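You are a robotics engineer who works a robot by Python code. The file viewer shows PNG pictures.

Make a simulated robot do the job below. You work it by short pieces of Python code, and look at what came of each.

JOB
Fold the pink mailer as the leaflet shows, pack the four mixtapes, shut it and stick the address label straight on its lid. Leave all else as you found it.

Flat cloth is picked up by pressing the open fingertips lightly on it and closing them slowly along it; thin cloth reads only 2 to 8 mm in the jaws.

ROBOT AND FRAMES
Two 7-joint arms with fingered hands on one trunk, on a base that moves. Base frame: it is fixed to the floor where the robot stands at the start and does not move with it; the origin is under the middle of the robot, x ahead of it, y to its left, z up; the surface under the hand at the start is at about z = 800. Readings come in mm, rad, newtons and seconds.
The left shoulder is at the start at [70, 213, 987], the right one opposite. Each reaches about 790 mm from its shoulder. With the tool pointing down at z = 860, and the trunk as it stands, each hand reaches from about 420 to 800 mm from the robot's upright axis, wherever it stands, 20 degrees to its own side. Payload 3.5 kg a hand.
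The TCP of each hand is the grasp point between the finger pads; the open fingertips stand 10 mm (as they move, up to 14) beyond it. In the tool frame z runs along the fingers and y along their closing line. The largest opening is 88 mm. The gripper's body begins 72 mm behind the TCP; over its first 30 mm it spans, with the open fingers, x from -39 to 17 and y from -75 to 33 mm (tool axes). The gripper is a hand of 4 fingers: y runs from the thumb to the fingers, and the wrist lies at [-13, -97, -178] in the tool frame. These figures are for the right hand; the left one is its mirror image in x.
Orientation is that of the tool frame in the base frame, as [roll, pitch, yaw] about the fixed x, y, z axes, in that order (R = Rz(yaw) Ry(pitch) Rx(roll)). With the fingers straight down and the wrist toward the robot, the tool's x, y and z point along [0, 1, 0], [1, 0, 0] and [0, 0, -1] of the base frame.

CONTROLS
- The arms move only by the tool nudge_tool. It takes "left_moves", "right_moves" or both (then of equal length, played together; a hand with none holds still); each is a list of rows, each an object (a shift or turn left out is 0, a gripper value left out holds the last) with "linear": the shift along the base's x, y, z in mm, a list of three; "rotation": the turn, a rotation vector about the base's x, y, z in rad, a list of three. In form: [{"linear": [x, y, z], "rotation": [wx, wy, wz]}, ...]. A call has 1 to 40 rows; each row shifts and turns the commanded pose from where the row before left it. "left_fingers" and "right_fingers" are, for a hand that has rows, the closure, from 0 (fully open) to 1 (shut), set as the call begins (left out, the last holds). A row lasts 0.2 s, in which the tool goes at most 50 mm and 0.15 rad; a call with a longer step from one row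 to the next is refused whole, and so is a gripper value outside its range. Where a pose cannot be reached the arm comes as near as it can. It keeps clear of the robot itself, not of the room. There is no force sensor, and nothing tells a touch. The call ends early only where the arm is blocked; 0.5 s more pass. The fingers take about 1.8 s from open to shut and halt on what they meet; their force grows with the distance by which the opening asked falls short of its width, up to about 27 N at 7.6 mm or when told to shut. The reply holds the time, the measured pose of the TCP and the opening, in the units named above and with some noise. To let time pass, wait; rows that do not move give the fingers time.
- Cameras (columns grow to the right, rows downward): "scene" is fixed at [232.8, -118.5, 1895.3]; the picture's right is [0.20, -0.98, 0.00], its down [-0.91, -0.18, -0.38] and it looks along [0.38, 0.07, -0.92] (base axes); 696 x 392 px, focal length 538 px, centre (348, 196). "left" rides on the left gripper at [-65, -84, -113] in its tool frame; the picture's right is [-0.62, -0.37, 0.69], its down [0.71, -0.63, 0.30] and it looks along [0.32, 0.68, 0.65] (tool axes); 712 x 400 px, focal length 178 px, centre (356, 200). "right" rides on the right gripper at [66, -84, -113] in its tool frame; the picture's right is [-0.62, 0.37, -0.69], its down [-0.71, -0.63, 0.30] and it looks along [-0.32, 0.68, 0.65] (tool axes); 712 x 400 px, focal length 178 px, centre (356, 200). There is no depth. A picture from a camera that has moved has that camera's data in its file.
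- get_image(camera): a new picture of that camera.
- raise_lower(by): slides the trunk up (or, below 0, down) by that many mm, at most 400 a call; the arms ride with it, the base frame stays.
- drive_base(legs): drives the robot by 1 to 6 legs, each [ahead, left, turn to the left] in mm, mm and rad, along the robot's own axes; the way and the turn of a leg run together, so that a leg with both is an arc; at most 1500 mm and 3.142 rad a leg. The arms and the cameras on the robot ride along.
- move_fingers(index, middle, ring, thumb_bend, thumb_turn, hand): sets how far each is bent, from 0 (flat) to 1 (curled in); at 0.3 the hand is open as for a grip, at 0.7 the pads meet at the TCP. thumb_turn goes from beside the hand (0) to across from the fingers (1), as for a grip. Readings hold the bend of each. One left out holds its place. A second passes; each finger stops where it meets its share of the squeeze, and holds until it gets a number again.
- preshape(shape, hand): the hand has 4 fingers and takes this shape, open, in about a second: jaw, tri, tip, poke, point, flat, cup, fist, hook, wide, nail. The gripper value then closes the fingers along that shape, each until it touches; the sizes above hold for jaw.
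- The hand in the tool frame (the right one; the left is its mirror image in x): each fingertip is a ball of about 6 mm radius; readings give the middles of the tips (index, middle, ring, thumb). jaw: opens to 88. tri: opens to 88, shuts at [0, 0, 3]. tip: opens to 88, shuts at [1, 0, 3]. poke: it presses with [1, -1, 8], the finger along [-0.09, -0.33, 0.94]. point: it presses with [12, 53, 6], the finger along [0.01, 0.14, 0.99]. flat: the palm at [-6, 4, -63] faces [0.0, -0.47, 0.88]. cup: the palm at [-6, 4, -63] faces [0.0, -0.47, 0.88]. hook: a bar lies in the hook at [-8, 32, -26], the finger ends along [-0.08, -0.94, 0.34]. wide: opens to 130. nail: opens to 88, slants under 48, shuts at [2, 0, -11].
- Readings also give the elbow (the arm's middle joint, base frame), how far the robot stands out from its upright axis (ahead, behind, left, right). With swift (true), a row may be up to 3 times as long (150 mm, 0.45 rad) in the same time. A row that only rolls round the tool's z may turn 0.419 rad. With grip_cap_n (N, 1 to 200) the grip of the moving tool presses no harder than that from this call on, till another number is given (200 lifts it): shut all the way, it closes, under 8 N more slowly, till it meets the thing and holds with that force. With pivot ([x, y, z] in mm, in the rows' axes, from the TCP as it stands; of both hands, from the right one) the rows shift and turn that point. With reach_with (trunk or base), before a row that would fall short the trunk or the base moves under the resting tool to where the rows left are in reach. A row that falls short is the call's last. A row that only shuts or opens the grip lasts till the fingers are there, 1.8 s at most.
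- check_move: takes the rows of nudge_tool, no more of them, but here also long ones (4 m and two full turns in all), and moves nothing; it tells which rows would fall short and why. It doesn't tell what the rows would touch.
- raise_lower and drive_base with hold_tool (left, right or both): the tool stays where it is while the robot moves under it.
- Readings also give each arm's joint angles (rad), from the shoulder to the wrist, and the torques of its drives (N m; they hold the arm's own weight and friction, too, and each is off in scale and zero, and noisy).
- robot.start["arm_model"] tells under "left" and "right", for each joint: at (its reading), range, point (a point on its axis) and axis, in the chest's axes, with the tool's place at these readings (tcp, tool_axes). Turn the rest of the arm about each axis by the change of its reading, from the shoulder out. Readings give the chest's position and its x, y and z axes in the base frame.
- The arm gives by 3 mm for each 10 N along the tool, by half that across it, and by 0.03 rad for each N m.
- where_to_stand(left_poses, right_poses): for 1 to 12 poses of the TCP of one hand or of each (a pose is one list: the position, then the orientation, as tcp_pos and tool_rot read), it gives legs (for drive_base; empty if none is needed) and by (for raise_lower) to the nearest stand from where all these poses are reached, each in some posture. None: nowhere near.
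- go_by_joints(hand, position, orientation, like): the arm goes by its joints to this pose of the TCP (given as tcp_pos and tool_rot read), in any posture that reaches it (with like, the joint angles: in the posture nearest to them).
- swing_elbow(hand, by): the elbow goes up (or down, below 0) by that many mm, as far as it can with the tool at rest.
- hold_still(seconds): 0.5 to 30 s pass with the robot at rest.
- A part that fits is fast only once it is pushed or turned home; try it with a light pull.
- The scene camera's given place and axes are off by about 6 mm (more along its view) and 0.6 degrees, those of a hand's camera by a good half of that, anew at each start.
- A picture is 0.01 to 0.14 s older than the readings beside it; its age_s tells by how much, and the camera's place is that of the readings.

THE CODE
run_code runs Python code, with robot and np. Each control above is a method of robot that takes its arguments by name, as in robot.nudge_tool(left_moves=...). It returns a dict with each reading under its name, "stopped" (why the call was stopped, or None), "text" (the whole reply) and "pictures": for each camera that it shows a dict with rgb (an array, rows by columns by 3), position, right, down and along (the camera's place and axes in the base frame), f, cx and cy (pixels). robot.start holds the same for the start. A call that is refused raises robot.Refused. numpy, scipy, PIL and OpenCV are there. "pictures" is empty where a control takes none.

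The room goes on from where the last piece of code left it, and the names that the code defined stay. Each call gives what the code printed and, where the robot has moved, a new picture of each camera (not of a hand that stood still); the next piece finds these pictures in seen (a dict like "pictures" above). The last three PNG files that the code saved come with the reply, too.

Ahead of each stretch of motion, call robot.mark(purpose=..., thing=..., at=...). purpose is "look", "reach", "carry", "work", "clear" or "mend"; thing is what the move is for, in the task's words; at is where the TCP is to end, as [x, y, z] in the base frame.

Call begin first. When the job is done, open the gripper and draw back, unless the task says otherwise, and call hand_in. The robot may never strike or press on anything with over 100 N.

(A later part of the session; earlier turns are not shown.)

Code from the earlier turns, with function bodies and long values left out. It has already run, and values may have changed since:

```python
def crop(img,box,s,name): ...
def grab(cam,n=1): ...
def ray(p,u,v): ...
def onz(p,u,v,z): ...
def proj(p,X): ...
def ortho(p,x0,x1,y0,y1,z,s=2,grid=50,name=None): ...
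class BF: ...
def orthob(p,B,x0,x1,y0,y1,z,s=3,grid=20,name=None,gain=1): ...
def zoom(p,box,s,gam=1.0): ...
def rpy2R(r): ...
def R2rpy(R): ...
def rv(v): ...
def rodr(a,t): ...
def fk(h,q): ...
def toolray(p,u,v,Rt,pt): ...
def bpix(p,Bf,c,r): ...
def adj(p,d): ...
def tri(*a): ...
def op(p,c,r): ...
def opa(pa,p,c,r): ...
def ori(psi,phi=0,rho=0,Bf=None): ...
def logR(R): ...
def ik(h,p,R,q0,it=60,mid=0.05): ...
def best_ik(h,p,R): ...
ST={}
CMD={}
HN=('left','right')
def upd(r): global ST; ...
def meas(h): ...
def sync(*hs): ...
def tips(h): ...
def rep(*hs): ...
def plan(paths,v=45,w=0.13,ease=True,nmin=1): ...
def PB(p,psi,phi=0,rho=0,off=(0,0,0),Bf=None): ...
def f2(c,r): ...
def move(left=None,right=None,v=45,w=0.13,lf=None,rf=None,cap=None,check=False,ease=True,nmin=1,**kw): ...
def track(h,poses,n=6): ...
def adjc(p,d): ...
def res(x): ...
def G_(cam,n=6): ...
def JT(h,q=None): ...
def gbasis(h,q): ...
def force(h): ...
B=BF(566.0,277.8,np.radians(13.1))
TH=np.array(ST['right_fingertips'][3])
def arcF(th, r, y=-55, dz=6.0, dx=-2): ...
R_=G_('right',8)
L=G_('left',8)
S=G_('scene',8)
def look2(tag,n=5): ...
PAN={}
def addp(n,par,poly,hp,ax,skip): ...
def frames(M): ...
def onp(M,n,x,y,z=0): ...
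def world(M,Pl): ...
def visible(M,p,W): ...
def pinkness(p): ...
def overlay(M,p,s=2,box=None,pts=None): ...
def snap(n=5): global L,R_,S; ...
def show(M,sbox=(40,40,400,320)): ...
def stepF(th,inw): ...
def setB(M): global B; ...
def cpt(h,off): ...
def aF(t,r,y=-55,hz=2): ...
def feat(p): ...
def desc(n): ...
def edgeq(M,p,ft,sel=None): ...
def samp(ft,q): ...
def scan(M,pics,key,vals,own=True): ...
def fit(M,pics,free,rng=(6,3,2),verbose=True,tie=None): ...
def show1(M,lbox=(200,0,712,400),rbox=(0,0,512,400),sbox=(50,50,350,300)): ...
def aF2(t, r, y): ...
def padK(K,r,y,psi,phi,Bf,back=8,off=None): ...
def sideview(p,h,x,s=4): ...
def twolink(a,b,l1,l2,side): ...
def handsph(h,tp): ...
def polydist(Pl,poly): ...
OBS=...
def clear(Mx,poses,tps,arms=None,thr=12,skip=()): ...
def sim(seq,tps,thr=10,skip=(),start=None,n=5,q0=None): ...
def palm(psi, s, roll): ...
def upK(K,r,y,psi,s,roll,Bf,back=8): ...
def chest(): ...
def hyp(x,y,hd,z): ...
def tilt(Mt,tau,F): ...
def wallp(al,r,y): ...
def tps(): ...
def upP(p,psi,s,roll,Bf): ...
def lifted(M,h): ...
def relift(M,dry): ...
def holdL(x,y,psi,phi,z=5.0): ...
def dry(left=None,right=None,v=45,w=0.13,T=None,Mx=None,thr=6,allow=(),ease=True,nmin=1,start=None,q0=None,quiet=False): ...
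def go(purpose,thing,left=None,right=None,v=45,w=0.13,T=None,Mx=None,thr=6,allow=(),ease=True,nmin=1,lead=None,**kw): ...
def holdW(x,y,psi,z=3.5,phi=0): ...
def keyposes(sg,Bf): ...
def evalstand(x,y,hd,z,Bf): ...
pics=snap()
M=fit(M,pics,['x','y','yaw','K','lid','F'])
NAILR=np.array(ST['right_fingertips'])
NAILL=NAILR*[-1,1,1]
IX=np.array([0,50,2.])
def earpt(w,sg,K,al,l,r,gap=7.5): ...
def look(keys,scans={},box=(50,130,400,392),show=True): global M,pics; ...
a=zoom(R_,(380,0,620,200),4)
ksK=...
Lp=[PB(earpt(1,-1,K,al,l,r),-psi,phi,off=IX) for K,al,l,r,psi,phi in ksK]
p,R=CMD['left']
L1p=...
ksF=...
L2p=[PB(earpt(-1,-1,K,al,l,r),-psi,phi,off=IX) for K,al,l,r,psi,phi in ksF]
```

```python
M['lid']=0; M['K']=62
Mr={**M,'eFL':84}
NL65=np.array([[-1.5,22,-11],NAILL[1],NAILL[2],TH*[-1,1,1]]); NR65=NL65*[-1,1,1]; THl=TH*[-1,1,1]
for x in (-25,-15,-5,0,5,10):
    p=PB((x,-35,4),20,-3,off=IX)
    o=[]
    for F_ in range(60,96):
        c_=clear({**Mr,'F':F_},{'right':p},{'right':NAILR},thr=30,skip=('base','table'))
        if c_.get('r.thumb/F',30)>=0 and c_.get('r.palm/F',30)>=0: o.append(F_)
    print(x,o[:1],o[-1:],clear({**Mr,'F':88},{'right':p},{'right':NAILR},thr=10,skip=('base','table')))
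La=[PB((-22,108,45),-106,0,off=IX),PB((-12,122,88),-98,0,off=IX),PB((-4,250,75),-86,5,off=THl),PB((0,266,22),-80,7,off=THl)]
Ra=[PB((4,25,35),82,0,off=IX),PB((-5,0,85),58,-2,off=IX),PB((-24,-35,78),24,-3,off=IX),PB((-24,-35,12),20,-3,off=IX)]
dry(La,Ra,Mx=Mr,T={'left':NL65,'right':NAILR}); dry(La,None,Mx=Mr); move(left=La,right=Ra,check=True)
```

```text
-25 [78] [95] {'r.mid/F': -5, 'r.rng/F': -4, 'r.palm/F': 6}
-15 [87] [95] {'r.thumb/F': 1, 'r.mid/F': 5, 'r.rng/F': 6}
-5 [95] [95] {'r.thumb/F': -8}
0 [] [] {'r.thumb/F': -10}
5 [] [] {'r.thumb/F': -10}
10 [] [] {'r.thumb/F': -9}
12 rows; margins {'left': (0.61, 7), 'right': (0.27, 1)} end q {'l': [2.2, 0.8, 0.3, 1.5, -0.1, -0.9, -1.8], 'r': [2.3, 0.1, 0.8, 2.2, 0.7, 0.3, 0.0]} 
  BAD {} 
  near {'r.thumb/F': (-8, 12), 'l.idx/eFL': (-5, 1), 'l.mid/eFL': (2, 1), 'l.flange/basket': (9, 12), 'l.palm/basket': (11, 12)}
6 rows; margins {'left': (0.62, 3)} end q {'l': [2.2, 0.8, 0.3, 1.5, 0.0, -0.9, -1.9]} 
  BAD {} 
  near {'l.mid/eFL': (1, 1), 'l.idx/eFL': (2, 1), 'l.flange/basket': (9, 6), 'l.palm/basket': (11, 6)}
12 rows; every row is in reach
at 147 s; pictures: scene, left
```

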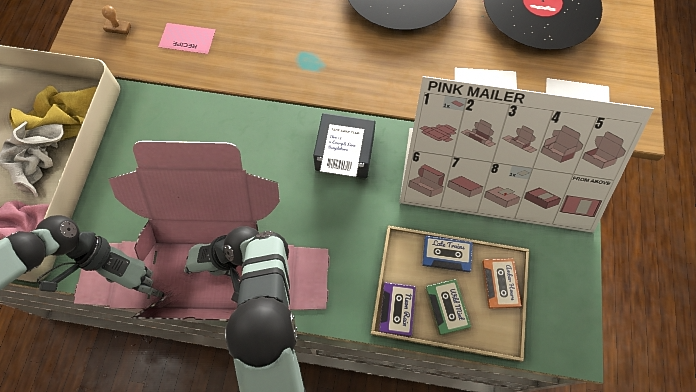

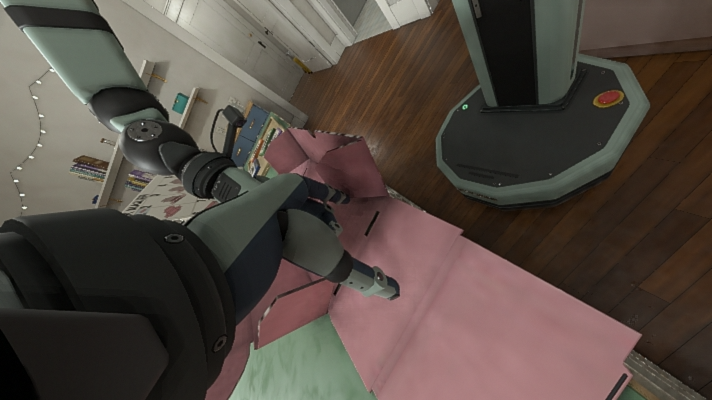

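```python
for x,z in ((0,5),(-12,5),(-56,-2)):
  for psi in (-90,-75,-60):
    p=PB((x,263,z),psi,6,off=THl); c,C=chest(); o=best_ik('left',C.T@(p[0]-c),C.T@p[1])
    print(x,psi,round(o[3],2),{k:v for k,v in clear(Mr,{'left':p},{'left':NL65},{'left':o[4]@C.T+c},thr=30,skip=list(PAN)).items() if 'basket' in k})
im=ortho(S,330,620,420,700,888,3,name='a.png') if False else orthob(S,BF(0,0,0),330,620,440,700,88,3,name='a.png')
```

```text
0 -90 0.86 {'l.flange/basket': -7, 'l.palm/basket': 17, 'l.thumb/basket': 18, 'l.cam/basket': 26}
0 -75 0.82 {'l.flange/basket': -7, 'l.palm/basket': 12, 'l.thumb/basket': 21}
0 -60 0.84 {'l.flange/basket': -4, 'l.palm/basket': 9, 'l.thumb/basket': 26}
-12 -90 0.82 {'l.flange/basket': -6, 'l.palm/basket': 19, 'l.thumb/basket': 21}
-12 -75 0.79 {'l.flange/basket': -5, 'l.palm/basket': 14, 'l.thumb/basket': 26}
-12 -60 0.8 {'l.flange/basket': 2, 'l.palm/basket': 11}
-56 -90 0.72 {'l.flange/basket': 13}
-56 -75 0.73 {'l.flange/basket': 24}
-56 -60 0.66 {}
at 147 s; pictures: a.png
```

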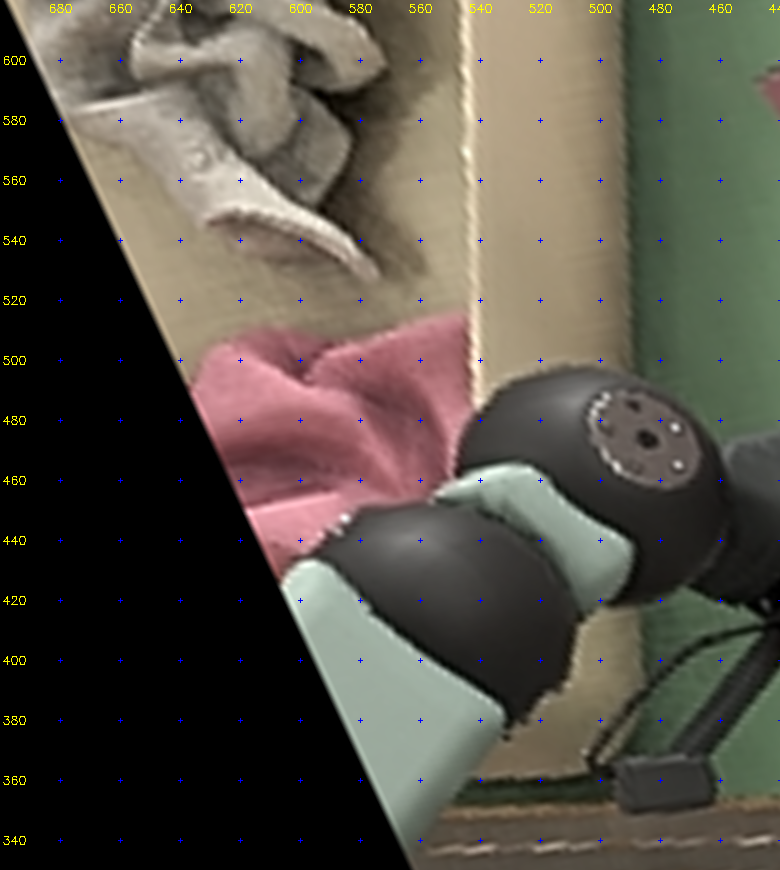

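```python
OBS['basket']=([375,540,800],[870,1000,890])
La=[PB((-22,108,45),-106,0,off=IX),PB((-14,122,88),-98,0,off=IX),PB((-45,255,75),-78,5,off=THl),PB((-55,270,18),-68,7,off=THl)]
go('clear','pink mailer, front left ear',La[:2],None,v=[30,40],Mx=Mr)
go('reach','pink mailer, left side wall',La[2:],None,v=[45,30],Mx=Mr,T={'left':NL65},lf=0.65)
M['eFL']=84
look(['x','y','yaw','K','F','eKL','eFL','SL'],{'eFL':(50,110,2.)}); rep('left')
orthob(L,B,-110,10,200,300,1,6,10,name='a.png');
```

```text
3 rows; margins {'left': (0.62, 3)} end q {'l': [2.3, 0.6, 0.4, 1.6, 0.1, -1.0, -1.9]} 
  BAD {} 
  near {'l.idx/eFL': (-1, 2), 'l.mid/eFL': (1, 1)}
3 rows; every row is in reach
6 rows; margins {'left': (0.48, 4)} end q {'l': [2.4, 1.1, 0.3, 1.8, 0.3, -0.6, -1.9]} 
  BAD {} 
  near {}
6 rows; every row is in reach
fit {'x': '451.3±0.1', 'y': '223.7±0.1', 'yaw': '9.9±0.0', 'K': '64.5±0.1', 'F': '65.3±0.2', 'eKL': '75.5±0.5', 'eFL': '86.9±0.9', 'SL': '0.3±0.1'} n [257, 364, 159] med 0.51
left tcp [-45.5 249.4   4.3] err [ 0.3 -0.5 -5.4] rot [ 0.001 -0.005 -0.003] gap 30.4 bend [0.66, 0.93, 0.95, 0.47, 1.0]
   tips [[-39.5, 231.5, 16.5], [-42.4, 259.1, 43.8], [-30.4, 268.4, 50.2], [-55.0, 271.1, 12.3]] 
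   tool [[-1.1, 20.2, -9.8], [6.6, -2.9, -40.1], [21.3, -6.2, -46.9], [-0.7, -22.5, -10.9]] 
   q [2.407, 1.052, 0.251, 1.838, 0.194, -0.574, -1.866] tq [8.83, -10.21, 3.53, -1.23, -0.77, -0.13, 0.03]
at 153 s; pictures: scene, left, s.png, h.png, a.png
```

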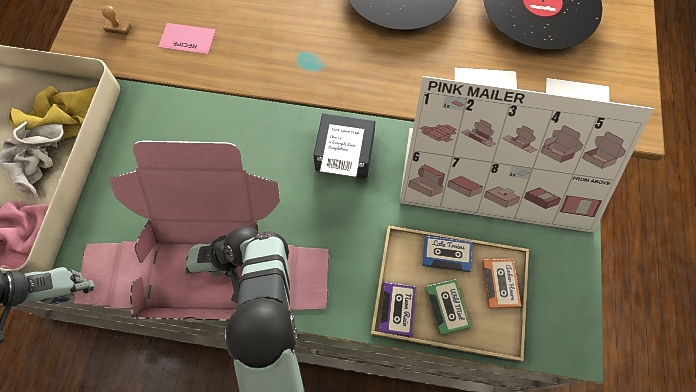

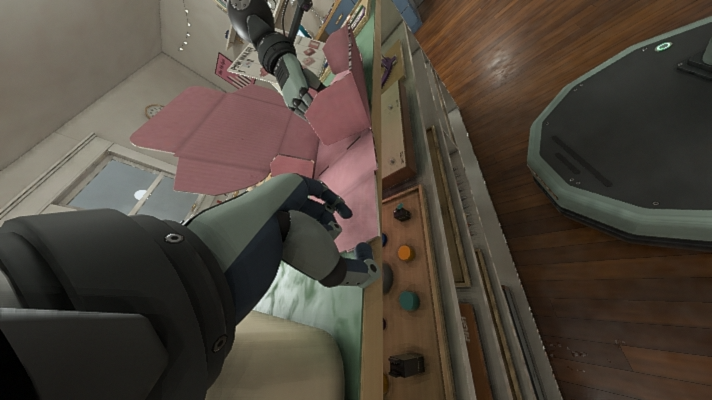

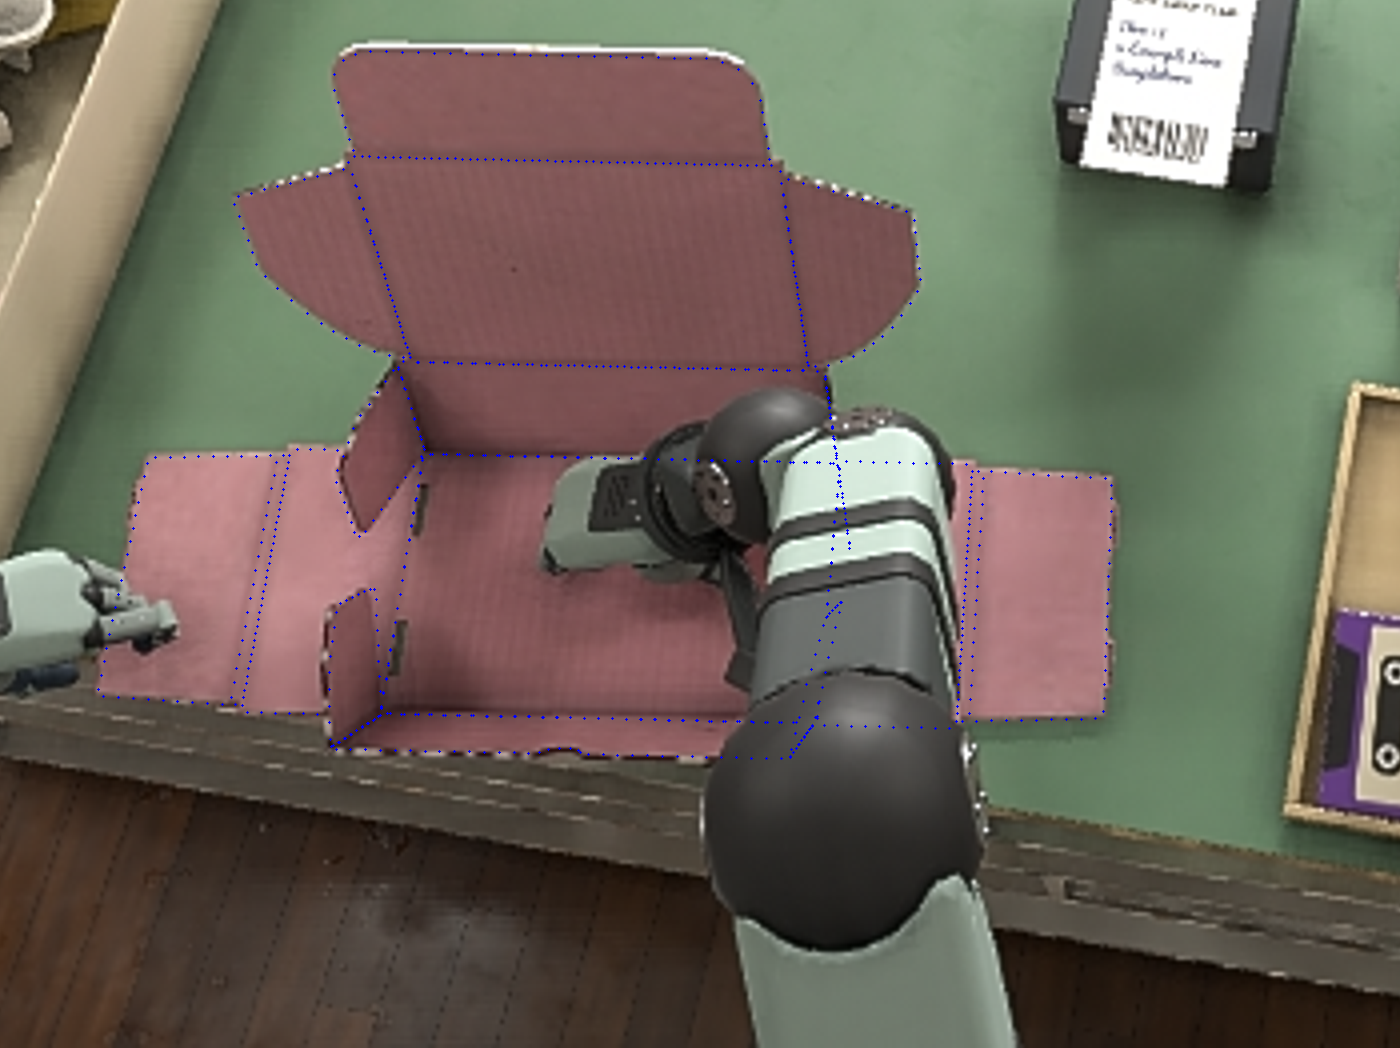

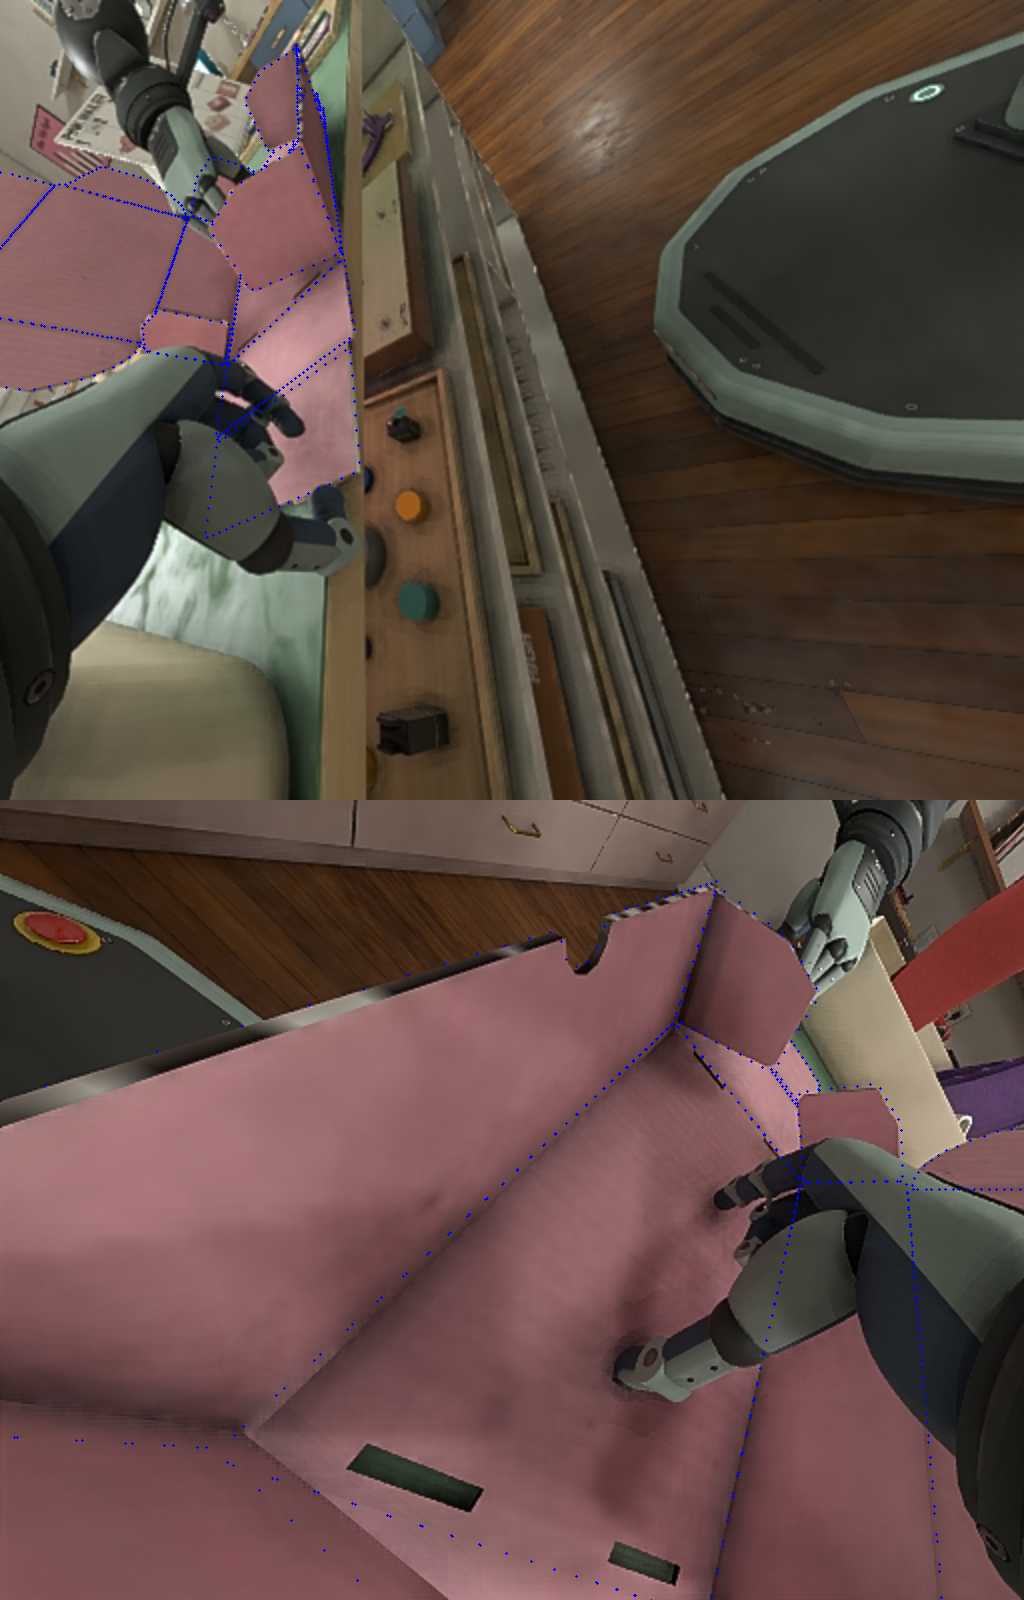

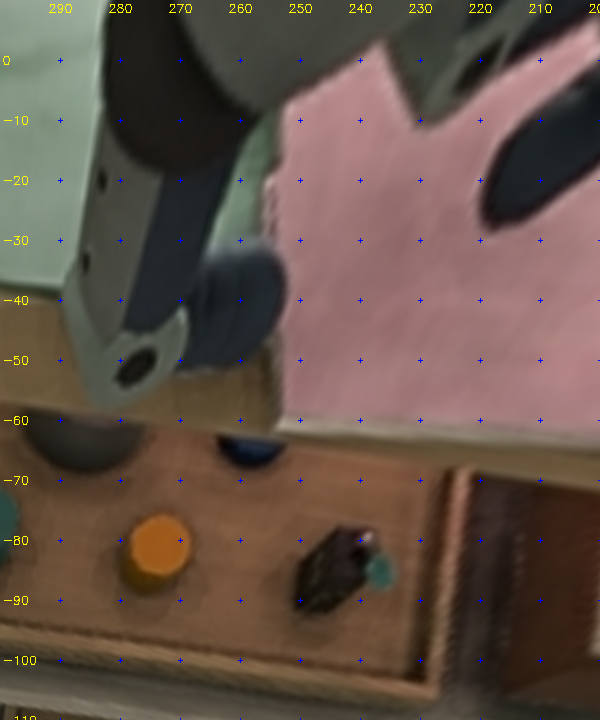

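```python
def sidept(sg,a,r,x=0,gap=7.5):
    a=np.radians(a); return np.array([x,-sg*(110.3+r*np.cos(a)+gap*np.sin(a)),1+r*np.sin(a)-gap*np.cos(a)])
L1=[PB((-55,266,6),-73,20,off=THl),PB((-55,258,-3),-75,25,off=THl),PB((-55,245,-3),-75,25,off=THl)]
go('reach','pink mailer, left side wall',L1,None,v=[15,12,10],w=0.12)
look(['x','y','yaw','SL'],show=False); rep('left'); zoom(L,(250,130,470,330),4).save('a.png')
```

```text
5 rows; margins {'left': (0.59, 1)} end q {'l': [2.1, 1.1, 0.4, 1.7, -0.1, -0.8, -1.9]} 
  BAD {} 
  near {'l.thumb/IL': (-4, 5), 'l.flange/basket': (7, 5), 'l.palm/basket': (10, 2)}
5 rows; every row is in reach
fit {'x': '451.0±0.1', 'y': '223.8±0.2', 'yaw': '9.8±0.0', 'SL': '0.1±0.1'} n [238, 272, 164] med 0.61
left tcp [-46.7 220.7  -7.2] err [ 0.4 -0.6 -3.5] rot [-0.003 -0.001 -0.002] gap 29.9 bend [0.66, 0.93, 0.95, 0.48, 1.0]
   tips [[-44.2, 206.8, 10.3], [-45.4, 241.5, 27.9], [-32.8, 250.9, 32.6], [-53.9, 244.7, -6.9]] 
   tool [[-1.1, 20.2, -9.8], [6.6, -2.9, -40.1], [21.3, -6.2, -46.9], [-0.7, -22.5, -10.9]] 
   q [2.1, 1.143, 0.396, 1.721, -0.127, -0.777, -1.916] tq [8.87, -7.22, 3.58, -0.78, -0.94, -0.19, 0.04]
at 157 s; pictures: scene, left, a.png
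```

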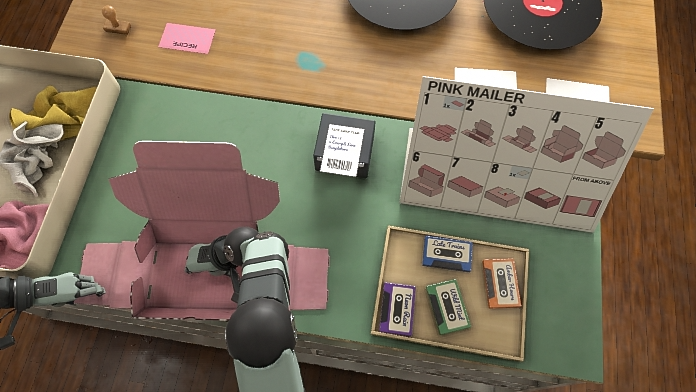

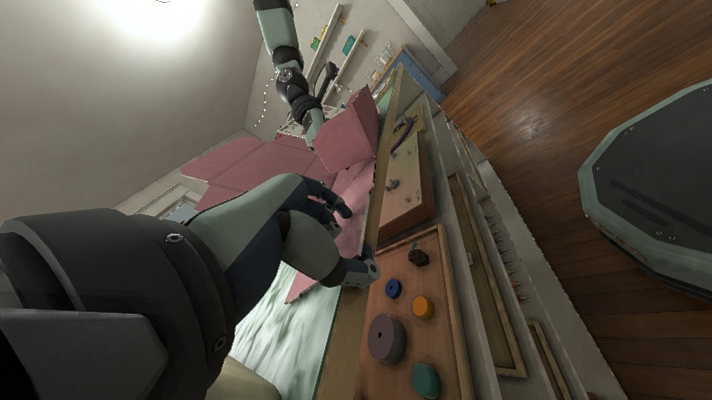

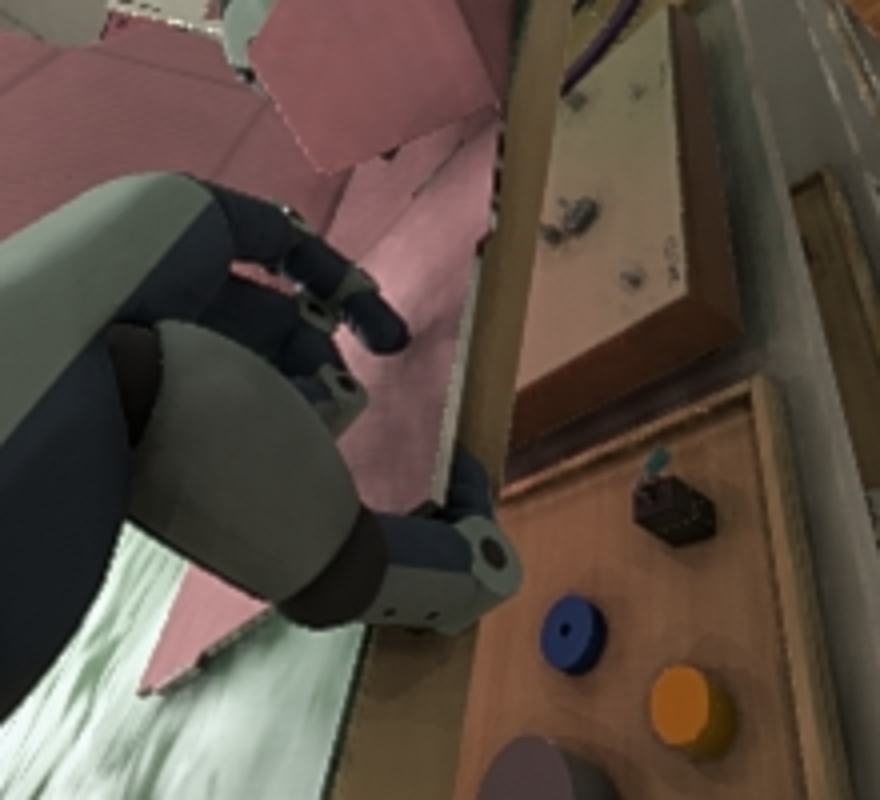

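```python
L2=[PB(sidept(-1,a,r,x)+[0,0,3],psi,phi,off=THl) for a,r,x,psi,phi in ((8,135,-54,-75,24),(20,134.5,-52,-77,21),(32,134,-35,-81,18),(45,133,-10,-85,15))]
go('work','pink mailer, left side wall',L2,None,v=[14,20,22,22],Mx=lambda t:{**M,'SL':45*t},allow=('flange/basket',))
M['SL']=40
look(['x','y','yaw','SL','TL','IL','F','K','eKL','eFL'],{'SL':(10,60,1.)}); rep(); print(force('right'))
```

```text
7 rows; margins {'left': (0.64, 4)} end q {'l': [2.3, 0.9, 0.5, 1.6, 0.0, -0.9, -1.8]} 
  BAD {} 
  near {'l.thumb/IL': (-7, 5), 'l.idx/IL': (1, 1), 'l.flange/basket': (7, 1)}
7 rows; every row is in reach
fit {'x': '451.7±0.1', 'y': '224.8±0.2', 'yaw': '9.8±0.0', 'SL': '42.7±0.3', 'TL': '23.0±6.1', 'IL': '-16.9±6.3', 'F': '64.3±0.2', 'K': '64.5±0.1', 'eKL': '77.1±0.7', 'eFL': '88.4±0.8'} n [267, 303, 158] med 0.49
left tcp [ -6.9 180.6  83.9] err [ 0.2 -4.3 -3.8] rot [-0.    -0.004 -0.005] gap 31.0 bend [0.66, 0.93, 0.95, 0.46, 1.0]
   tips [[-6.7, 163.6, 98.6], [-1.6, 194.2, 121.9], [12.6, 200.4, 127.7], [-9.9, 204.8, 89.8]] 
   tool [[-1.1, 20.2, -9.8], [6.6, -2.9, -40.1], [21.3, -6.2, -46.9], [-1.0, -22.0, -12.0]] 
   q [2.267, 0.881, 0.508, 1.63, 0.075, -0.916, -1.801] tq [11.08, -7.5, 3.96, -1.49, -1.02, 0.02, 0.05]
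right tcp [  5.  -14.9  11.2] err [4.8 3.4 6.7] rot [ 0.008 -0.005  0.002] gap 72.9 bend [0.35, 0.93, 0.95, 0.38, 0.97]
   tips [[8.4, 29.8, 8.7], [13.3, -18.5, 51.5], [25.8, -23.5, 58.5], [-1.1, -62.6, 9.4]] 
   tool [[0.3, 44.9, 2.9], [-8.7, -2.5, -40.3], [-21.6, -6.4, -47.3], [2.2, -48.0, 1.4]] 
   q [2.176, -0.185, 0.07, 1.517, -0.716, -0.328, -0.932] tq [7.46, 0.7, -1.72, -0.39, 1.28, -0.67, -0.09]
(array([ 0. ,  1.6, 15.1]), array([-6.69, -1.51, -2.26,  3.03,  1.99, -0.97, -0.13]))
at 161 s; pictures: scene, left, s.png, h.png
```

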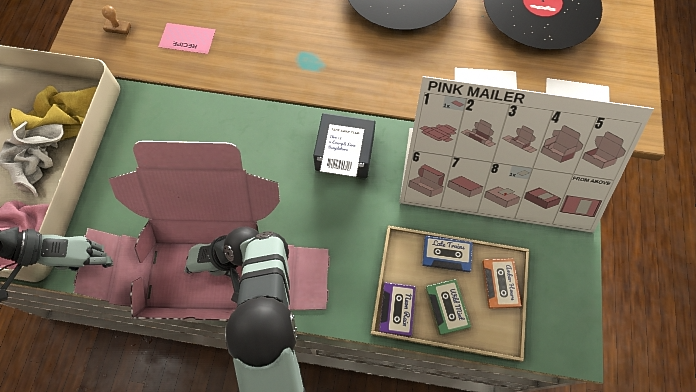

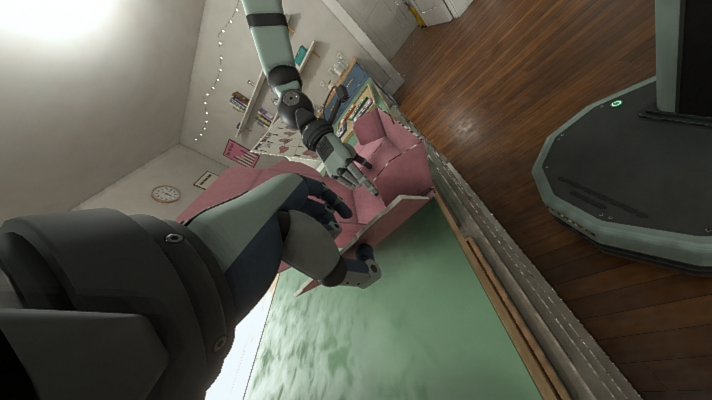

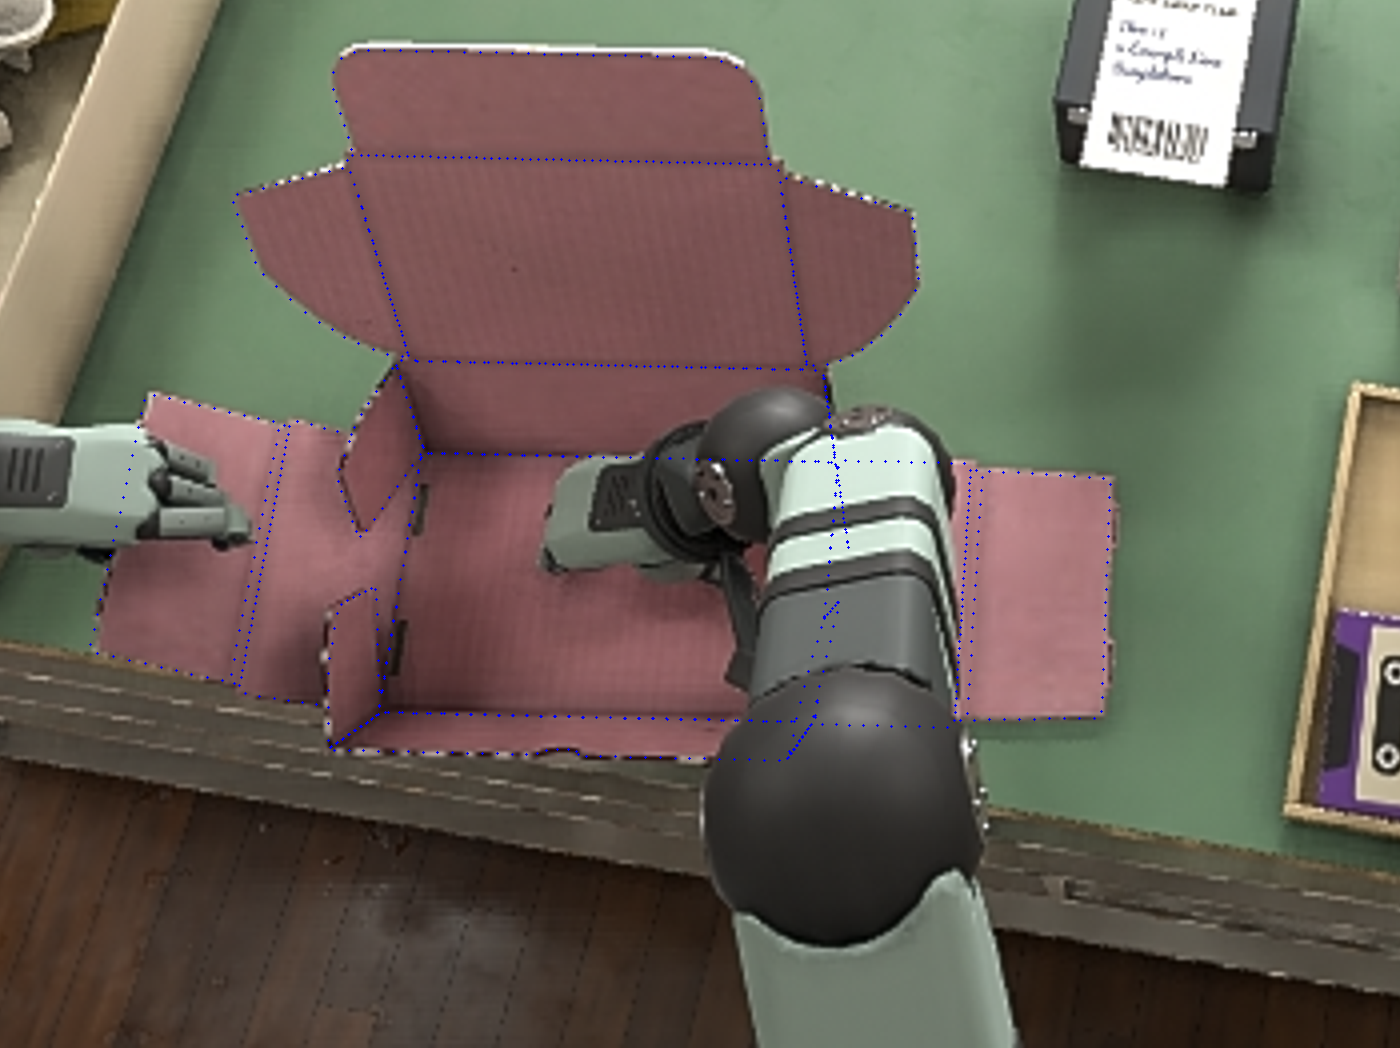

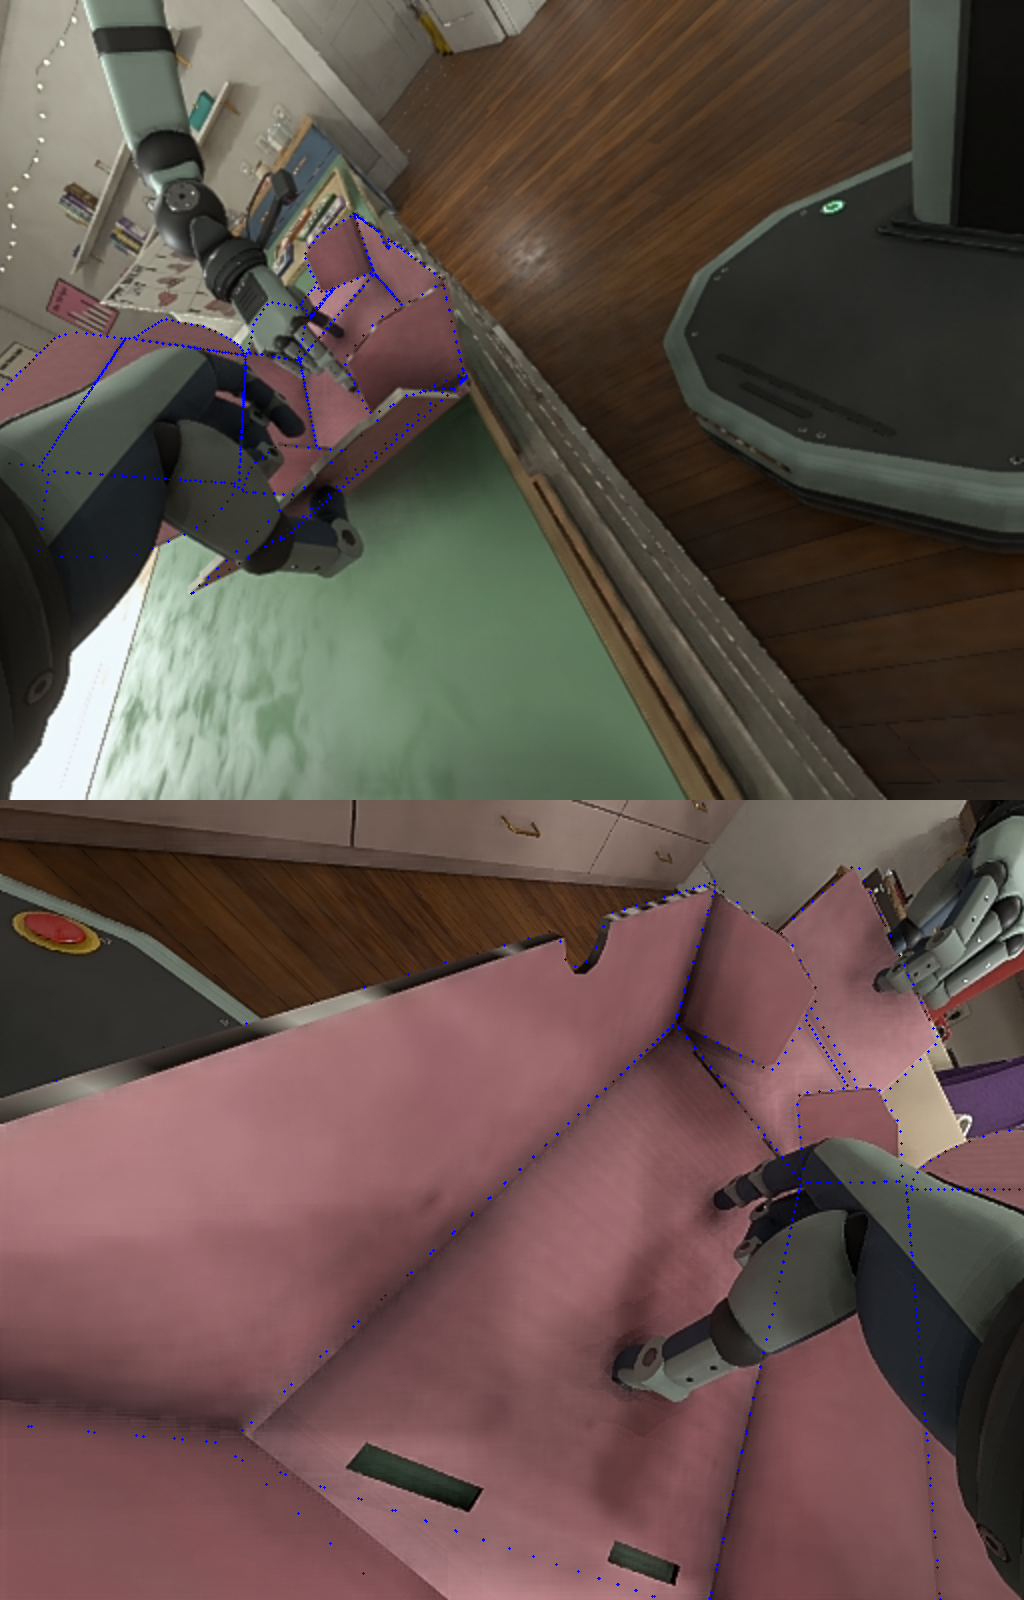

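```python
M['TL']=3;M['IL']=3
Ra=[PB((4,25,38),80,0,off=IX),PB((-8,-5,88),55,-2,off=IX),PB((-38,-35,80),24,-3,off=IX),PB((-38,-35,30),20,-3,off=IX),PB((-36,-35,3),20,-3,off=IX)]
go('reach','pink mailer, front wall',None,Ra,v=[30,45,45,30,18])
look(['x','y','yaw','SL','F','K','eKL','eFL'],{'F':(50,95,1.)}); rep(); print(force('right'))
```

```text
14 rows; margins {'right': (0.27, 11)} end q {'r': [2.2, 0.1, 0.9, 2.2, 0.7, 0.4, 0.0]} 
  BAD {} 
  near {'r.idx/base': (-6, 14), 'r.thumb/F': (-1, 14), 'r.mid/F': (3, 14)}
14 rows; every row is in reach
fit {'x': '455.6±0.6', 'y': '225.0±0.4', 'yaw': '9.9±0.2', 'SL': '43.6±0.7', 'F': '48.9±0.7', 'K': '64.4±0.1', 'eKL': '77.0±1.3', 'eFL': '86.2±1.4'} n [22, 69, 29] med 0.80
left tcp [-11.6 181.4  84.8] err [-0.8 -3.9 -2.9] rot [-0.    -0.004 -0.003] gap 30.0 bend [0.66, 0.93, 0.95, 0.48, 1.0]
   tips [[-11.3, 164.4, 99.5], [-6.2, 195.1, 122.8], [8.0, 201.2, 128.6], [-14.1, 205.1, 90.6]] 
   tool [[-1.1, 20.2, -9.8], [6.6, -2.9, -40.1], [21.3, -6.2, -46.9], [-0.6, -21.5, -11.8]] 
   q [2.269, 0.881, 0.508, 1.628, 0.075, -0.92, -1.799] tq [10.13, -8.43, 3.89, -2.0, -0.95, -0.16, 0.07]
right tcp [-85.3 -50.9  11.2] err [1.5 0.6 3.6] rot [ 0.007 -0.017 -0.   ] gap 80.3 bend [0.32, 0.93, 0.95, 0.32, 0.97]
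   tips [[-39.7, -34.3, 8.2], [-83.4, -59.5, 51.6], [-82.4, -72.9, 58.7], [-133.2, -68.3, 12.1]] 
   tool [[0.1, 48.6, 1.4], [-8.7, -2.5, -40.3], [-21.6, -6.4, -47.3], [-0.1, -51.0, 0.8]] 
   q [2.498, -0.192, 0.555, 2.236, 0.297, 0.351, 0.173] tq [6.99, 2.6, -0.24, -1.56, 0.36, -0.4, -0.05]
(array([-0.9,  1.1,  8.2]), array([-2.63, -0.91, -0.98,  0.75,  0.29, -0.94, -0.09]))
at 167 s; pictures: scene, right, s.png, h.png
```

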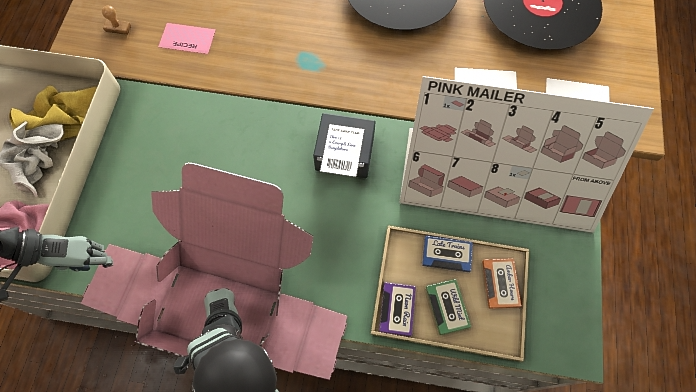

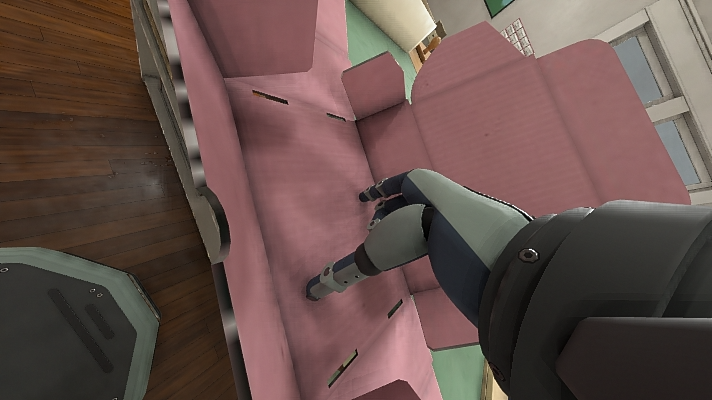

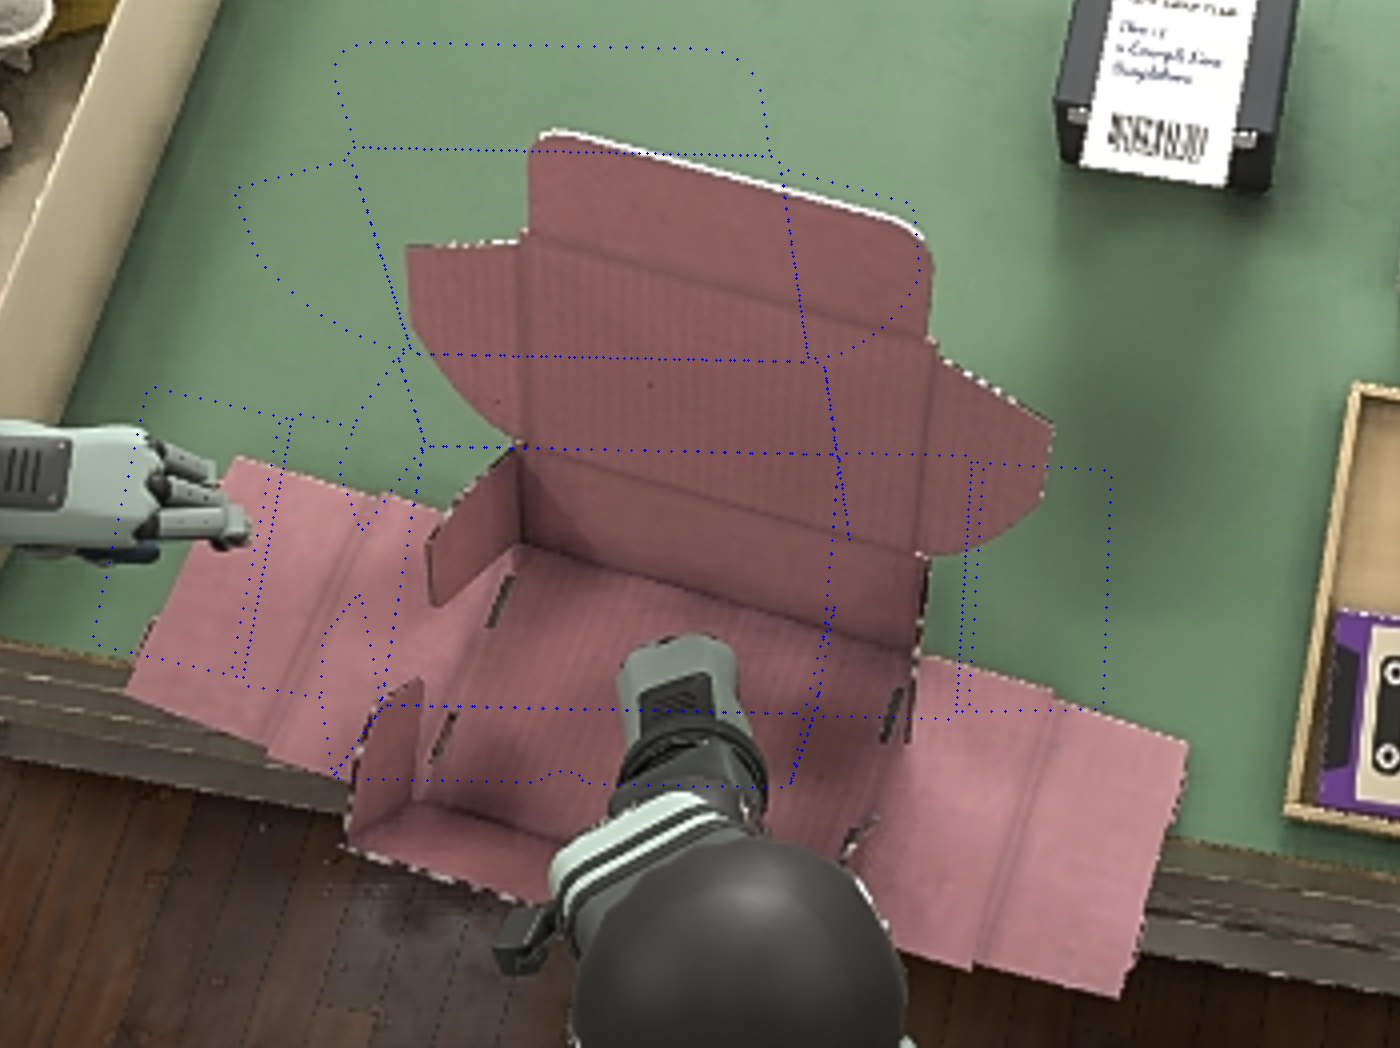

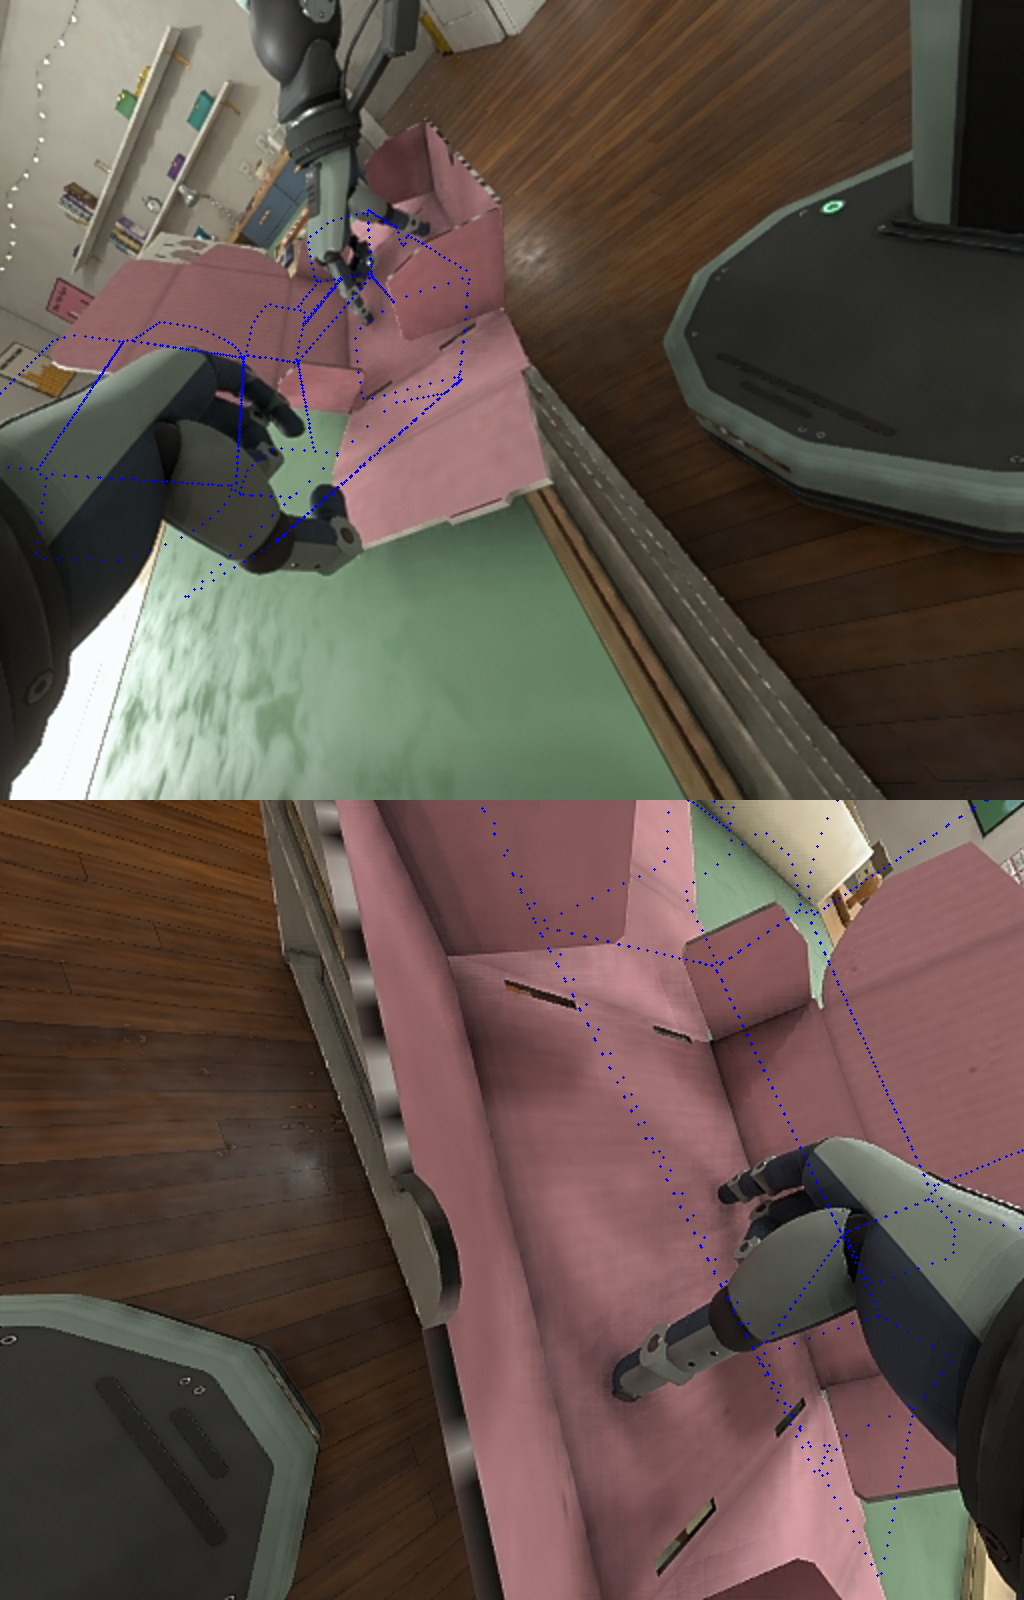

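```python
a=onz(S,50+515/4,130+545/4,802); b=onz(S,50+915/4,130+652/4,802); print(a,b)
yaw=np.degrees(np.arctan2(a[1]-b[1],a[0]-b[0]))-90; mid=(a+b)/2-68.5*np.array([np.cos(np.radians(yaw)),np.sin(np.radians(yaw)),0])
M.update(x=mid[0],y=mid[1],yaw=yaw,F=64,K=64,SL=10,TL=0,IL=0,eFL=86,eKL=77,eFR=78,eKR=76); print(M)
M=fit(M,pics,['x','y','yaw'],rng=(8,5))
for k,v in {'SL':(0,50,1.),'F':(40,95,1.),'K':(40,90,1.)}.items(): M=scan(M,pics,k,np.arange(*v),own=(k!='K'))
M=fit(M,pics,['x','y','yaw','SL','F','K','eKL','eFL','eFR','eKR','z','rx','ry']); show1(M,sbox=(50,130,400,392)); setB(M); rep()
```

```text
[461.89018953 281.3265187  802.        ] [447.5521912   63.70157119 802.        ]
{'x': np.float64(386.36937706223574), 'y': np.float64(177.0173346479526), 'yaw': np.float64(-3.7694264782160474), 'z': 802, 'rx': 0, 'ry': 0, 'F': 64, 'K': 64, 'lid': 0, 'tuck': 0.0, 'eFL': 86, 'eKL': 77, 'SL': 10, 'TL': 0, 'IL': 0, 'dL': 0.0, 'eFR': 78, 'eKR': 76, 'SR': 0, 'TR': 0.0, 'IR': 0.0, 'dR': 0.7081303176624536}
fit {'x': '387.3±0.0', 'y': '176.6±0.1', 'yaw': '-4.7±0.0'} n [279, 336, 207] med 1.38
fit {'x': '386.1±0.2', 'y': '177.1±0.1', 'yaw': '-4.8±0.0', 'SL': '18.6±0.1', 'F': '63.4±0.2', 'K': '57.1±0.1', 'eKL': '77.0±0.6', 'eFL': '84.1±0.4', 'eFR': '80.5±0.4', 'eKR': '78.4±0.4', 'z': '800.9±0.2', 'rx': '-0.2±0.1', 'ry': '-0.6±0.1'} n [270, 287, 223] med 0.49
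left tcp [  7.9 226.1  84.8] err [ 0.2 -4.  -2.9] rot [ 0.001 -0.004 -0.003] gap 30.0 bend [0.66, 0.93, 0.95, 0.48, 1.0]
   tips [[12.5, 209.7, 99.5], [9.6, 240.7, 122.8], [21.8, 250.2, 128.6], [-0.6, 248.3, 90.6]] 
   tool [[-1.1, 20.2, -9.8], [6.6, -2.9, -40.1], [21.3, -6.2, -46.9], [-0.6, -21.5, -11.8]] 
   q [2.269, 0.881, 0.508, 1.628, 0.075, -0.92, -1.799] tq [10.13, -8.43, 3.89, -2.0, -0.95, -0.16, 0.07]
right tcp [ -4.3 -17.3  11.2] err [1.4 0.9 3.6] rot [ 0.011 -0.015 -0.   ] gap 80.3 bend [0.32, 0.93, 0.95, 0.32, 0.97]
   tips [[35.6, 10.3, 8.2], [-0.2, -25.2, 51.6], [4.1, -37.9, 58.7], [-46.2, -46.4, 12.1]] 
   tool [[0.1, 48.6, 1.4], [-8.7, -2.5, -40.3], [-21.6, -6.4, -47.3], [-0.1, -51.0, 0.8]] 
   q [2.498, -0.192, 0.555, 2.236, 0.297, 0.351, 0.173] tq [6.99, 2.6, -0.24, -1.56, 0.36, -0.4, -0.05]
at 167 s; pictures: s.png, h.png
```

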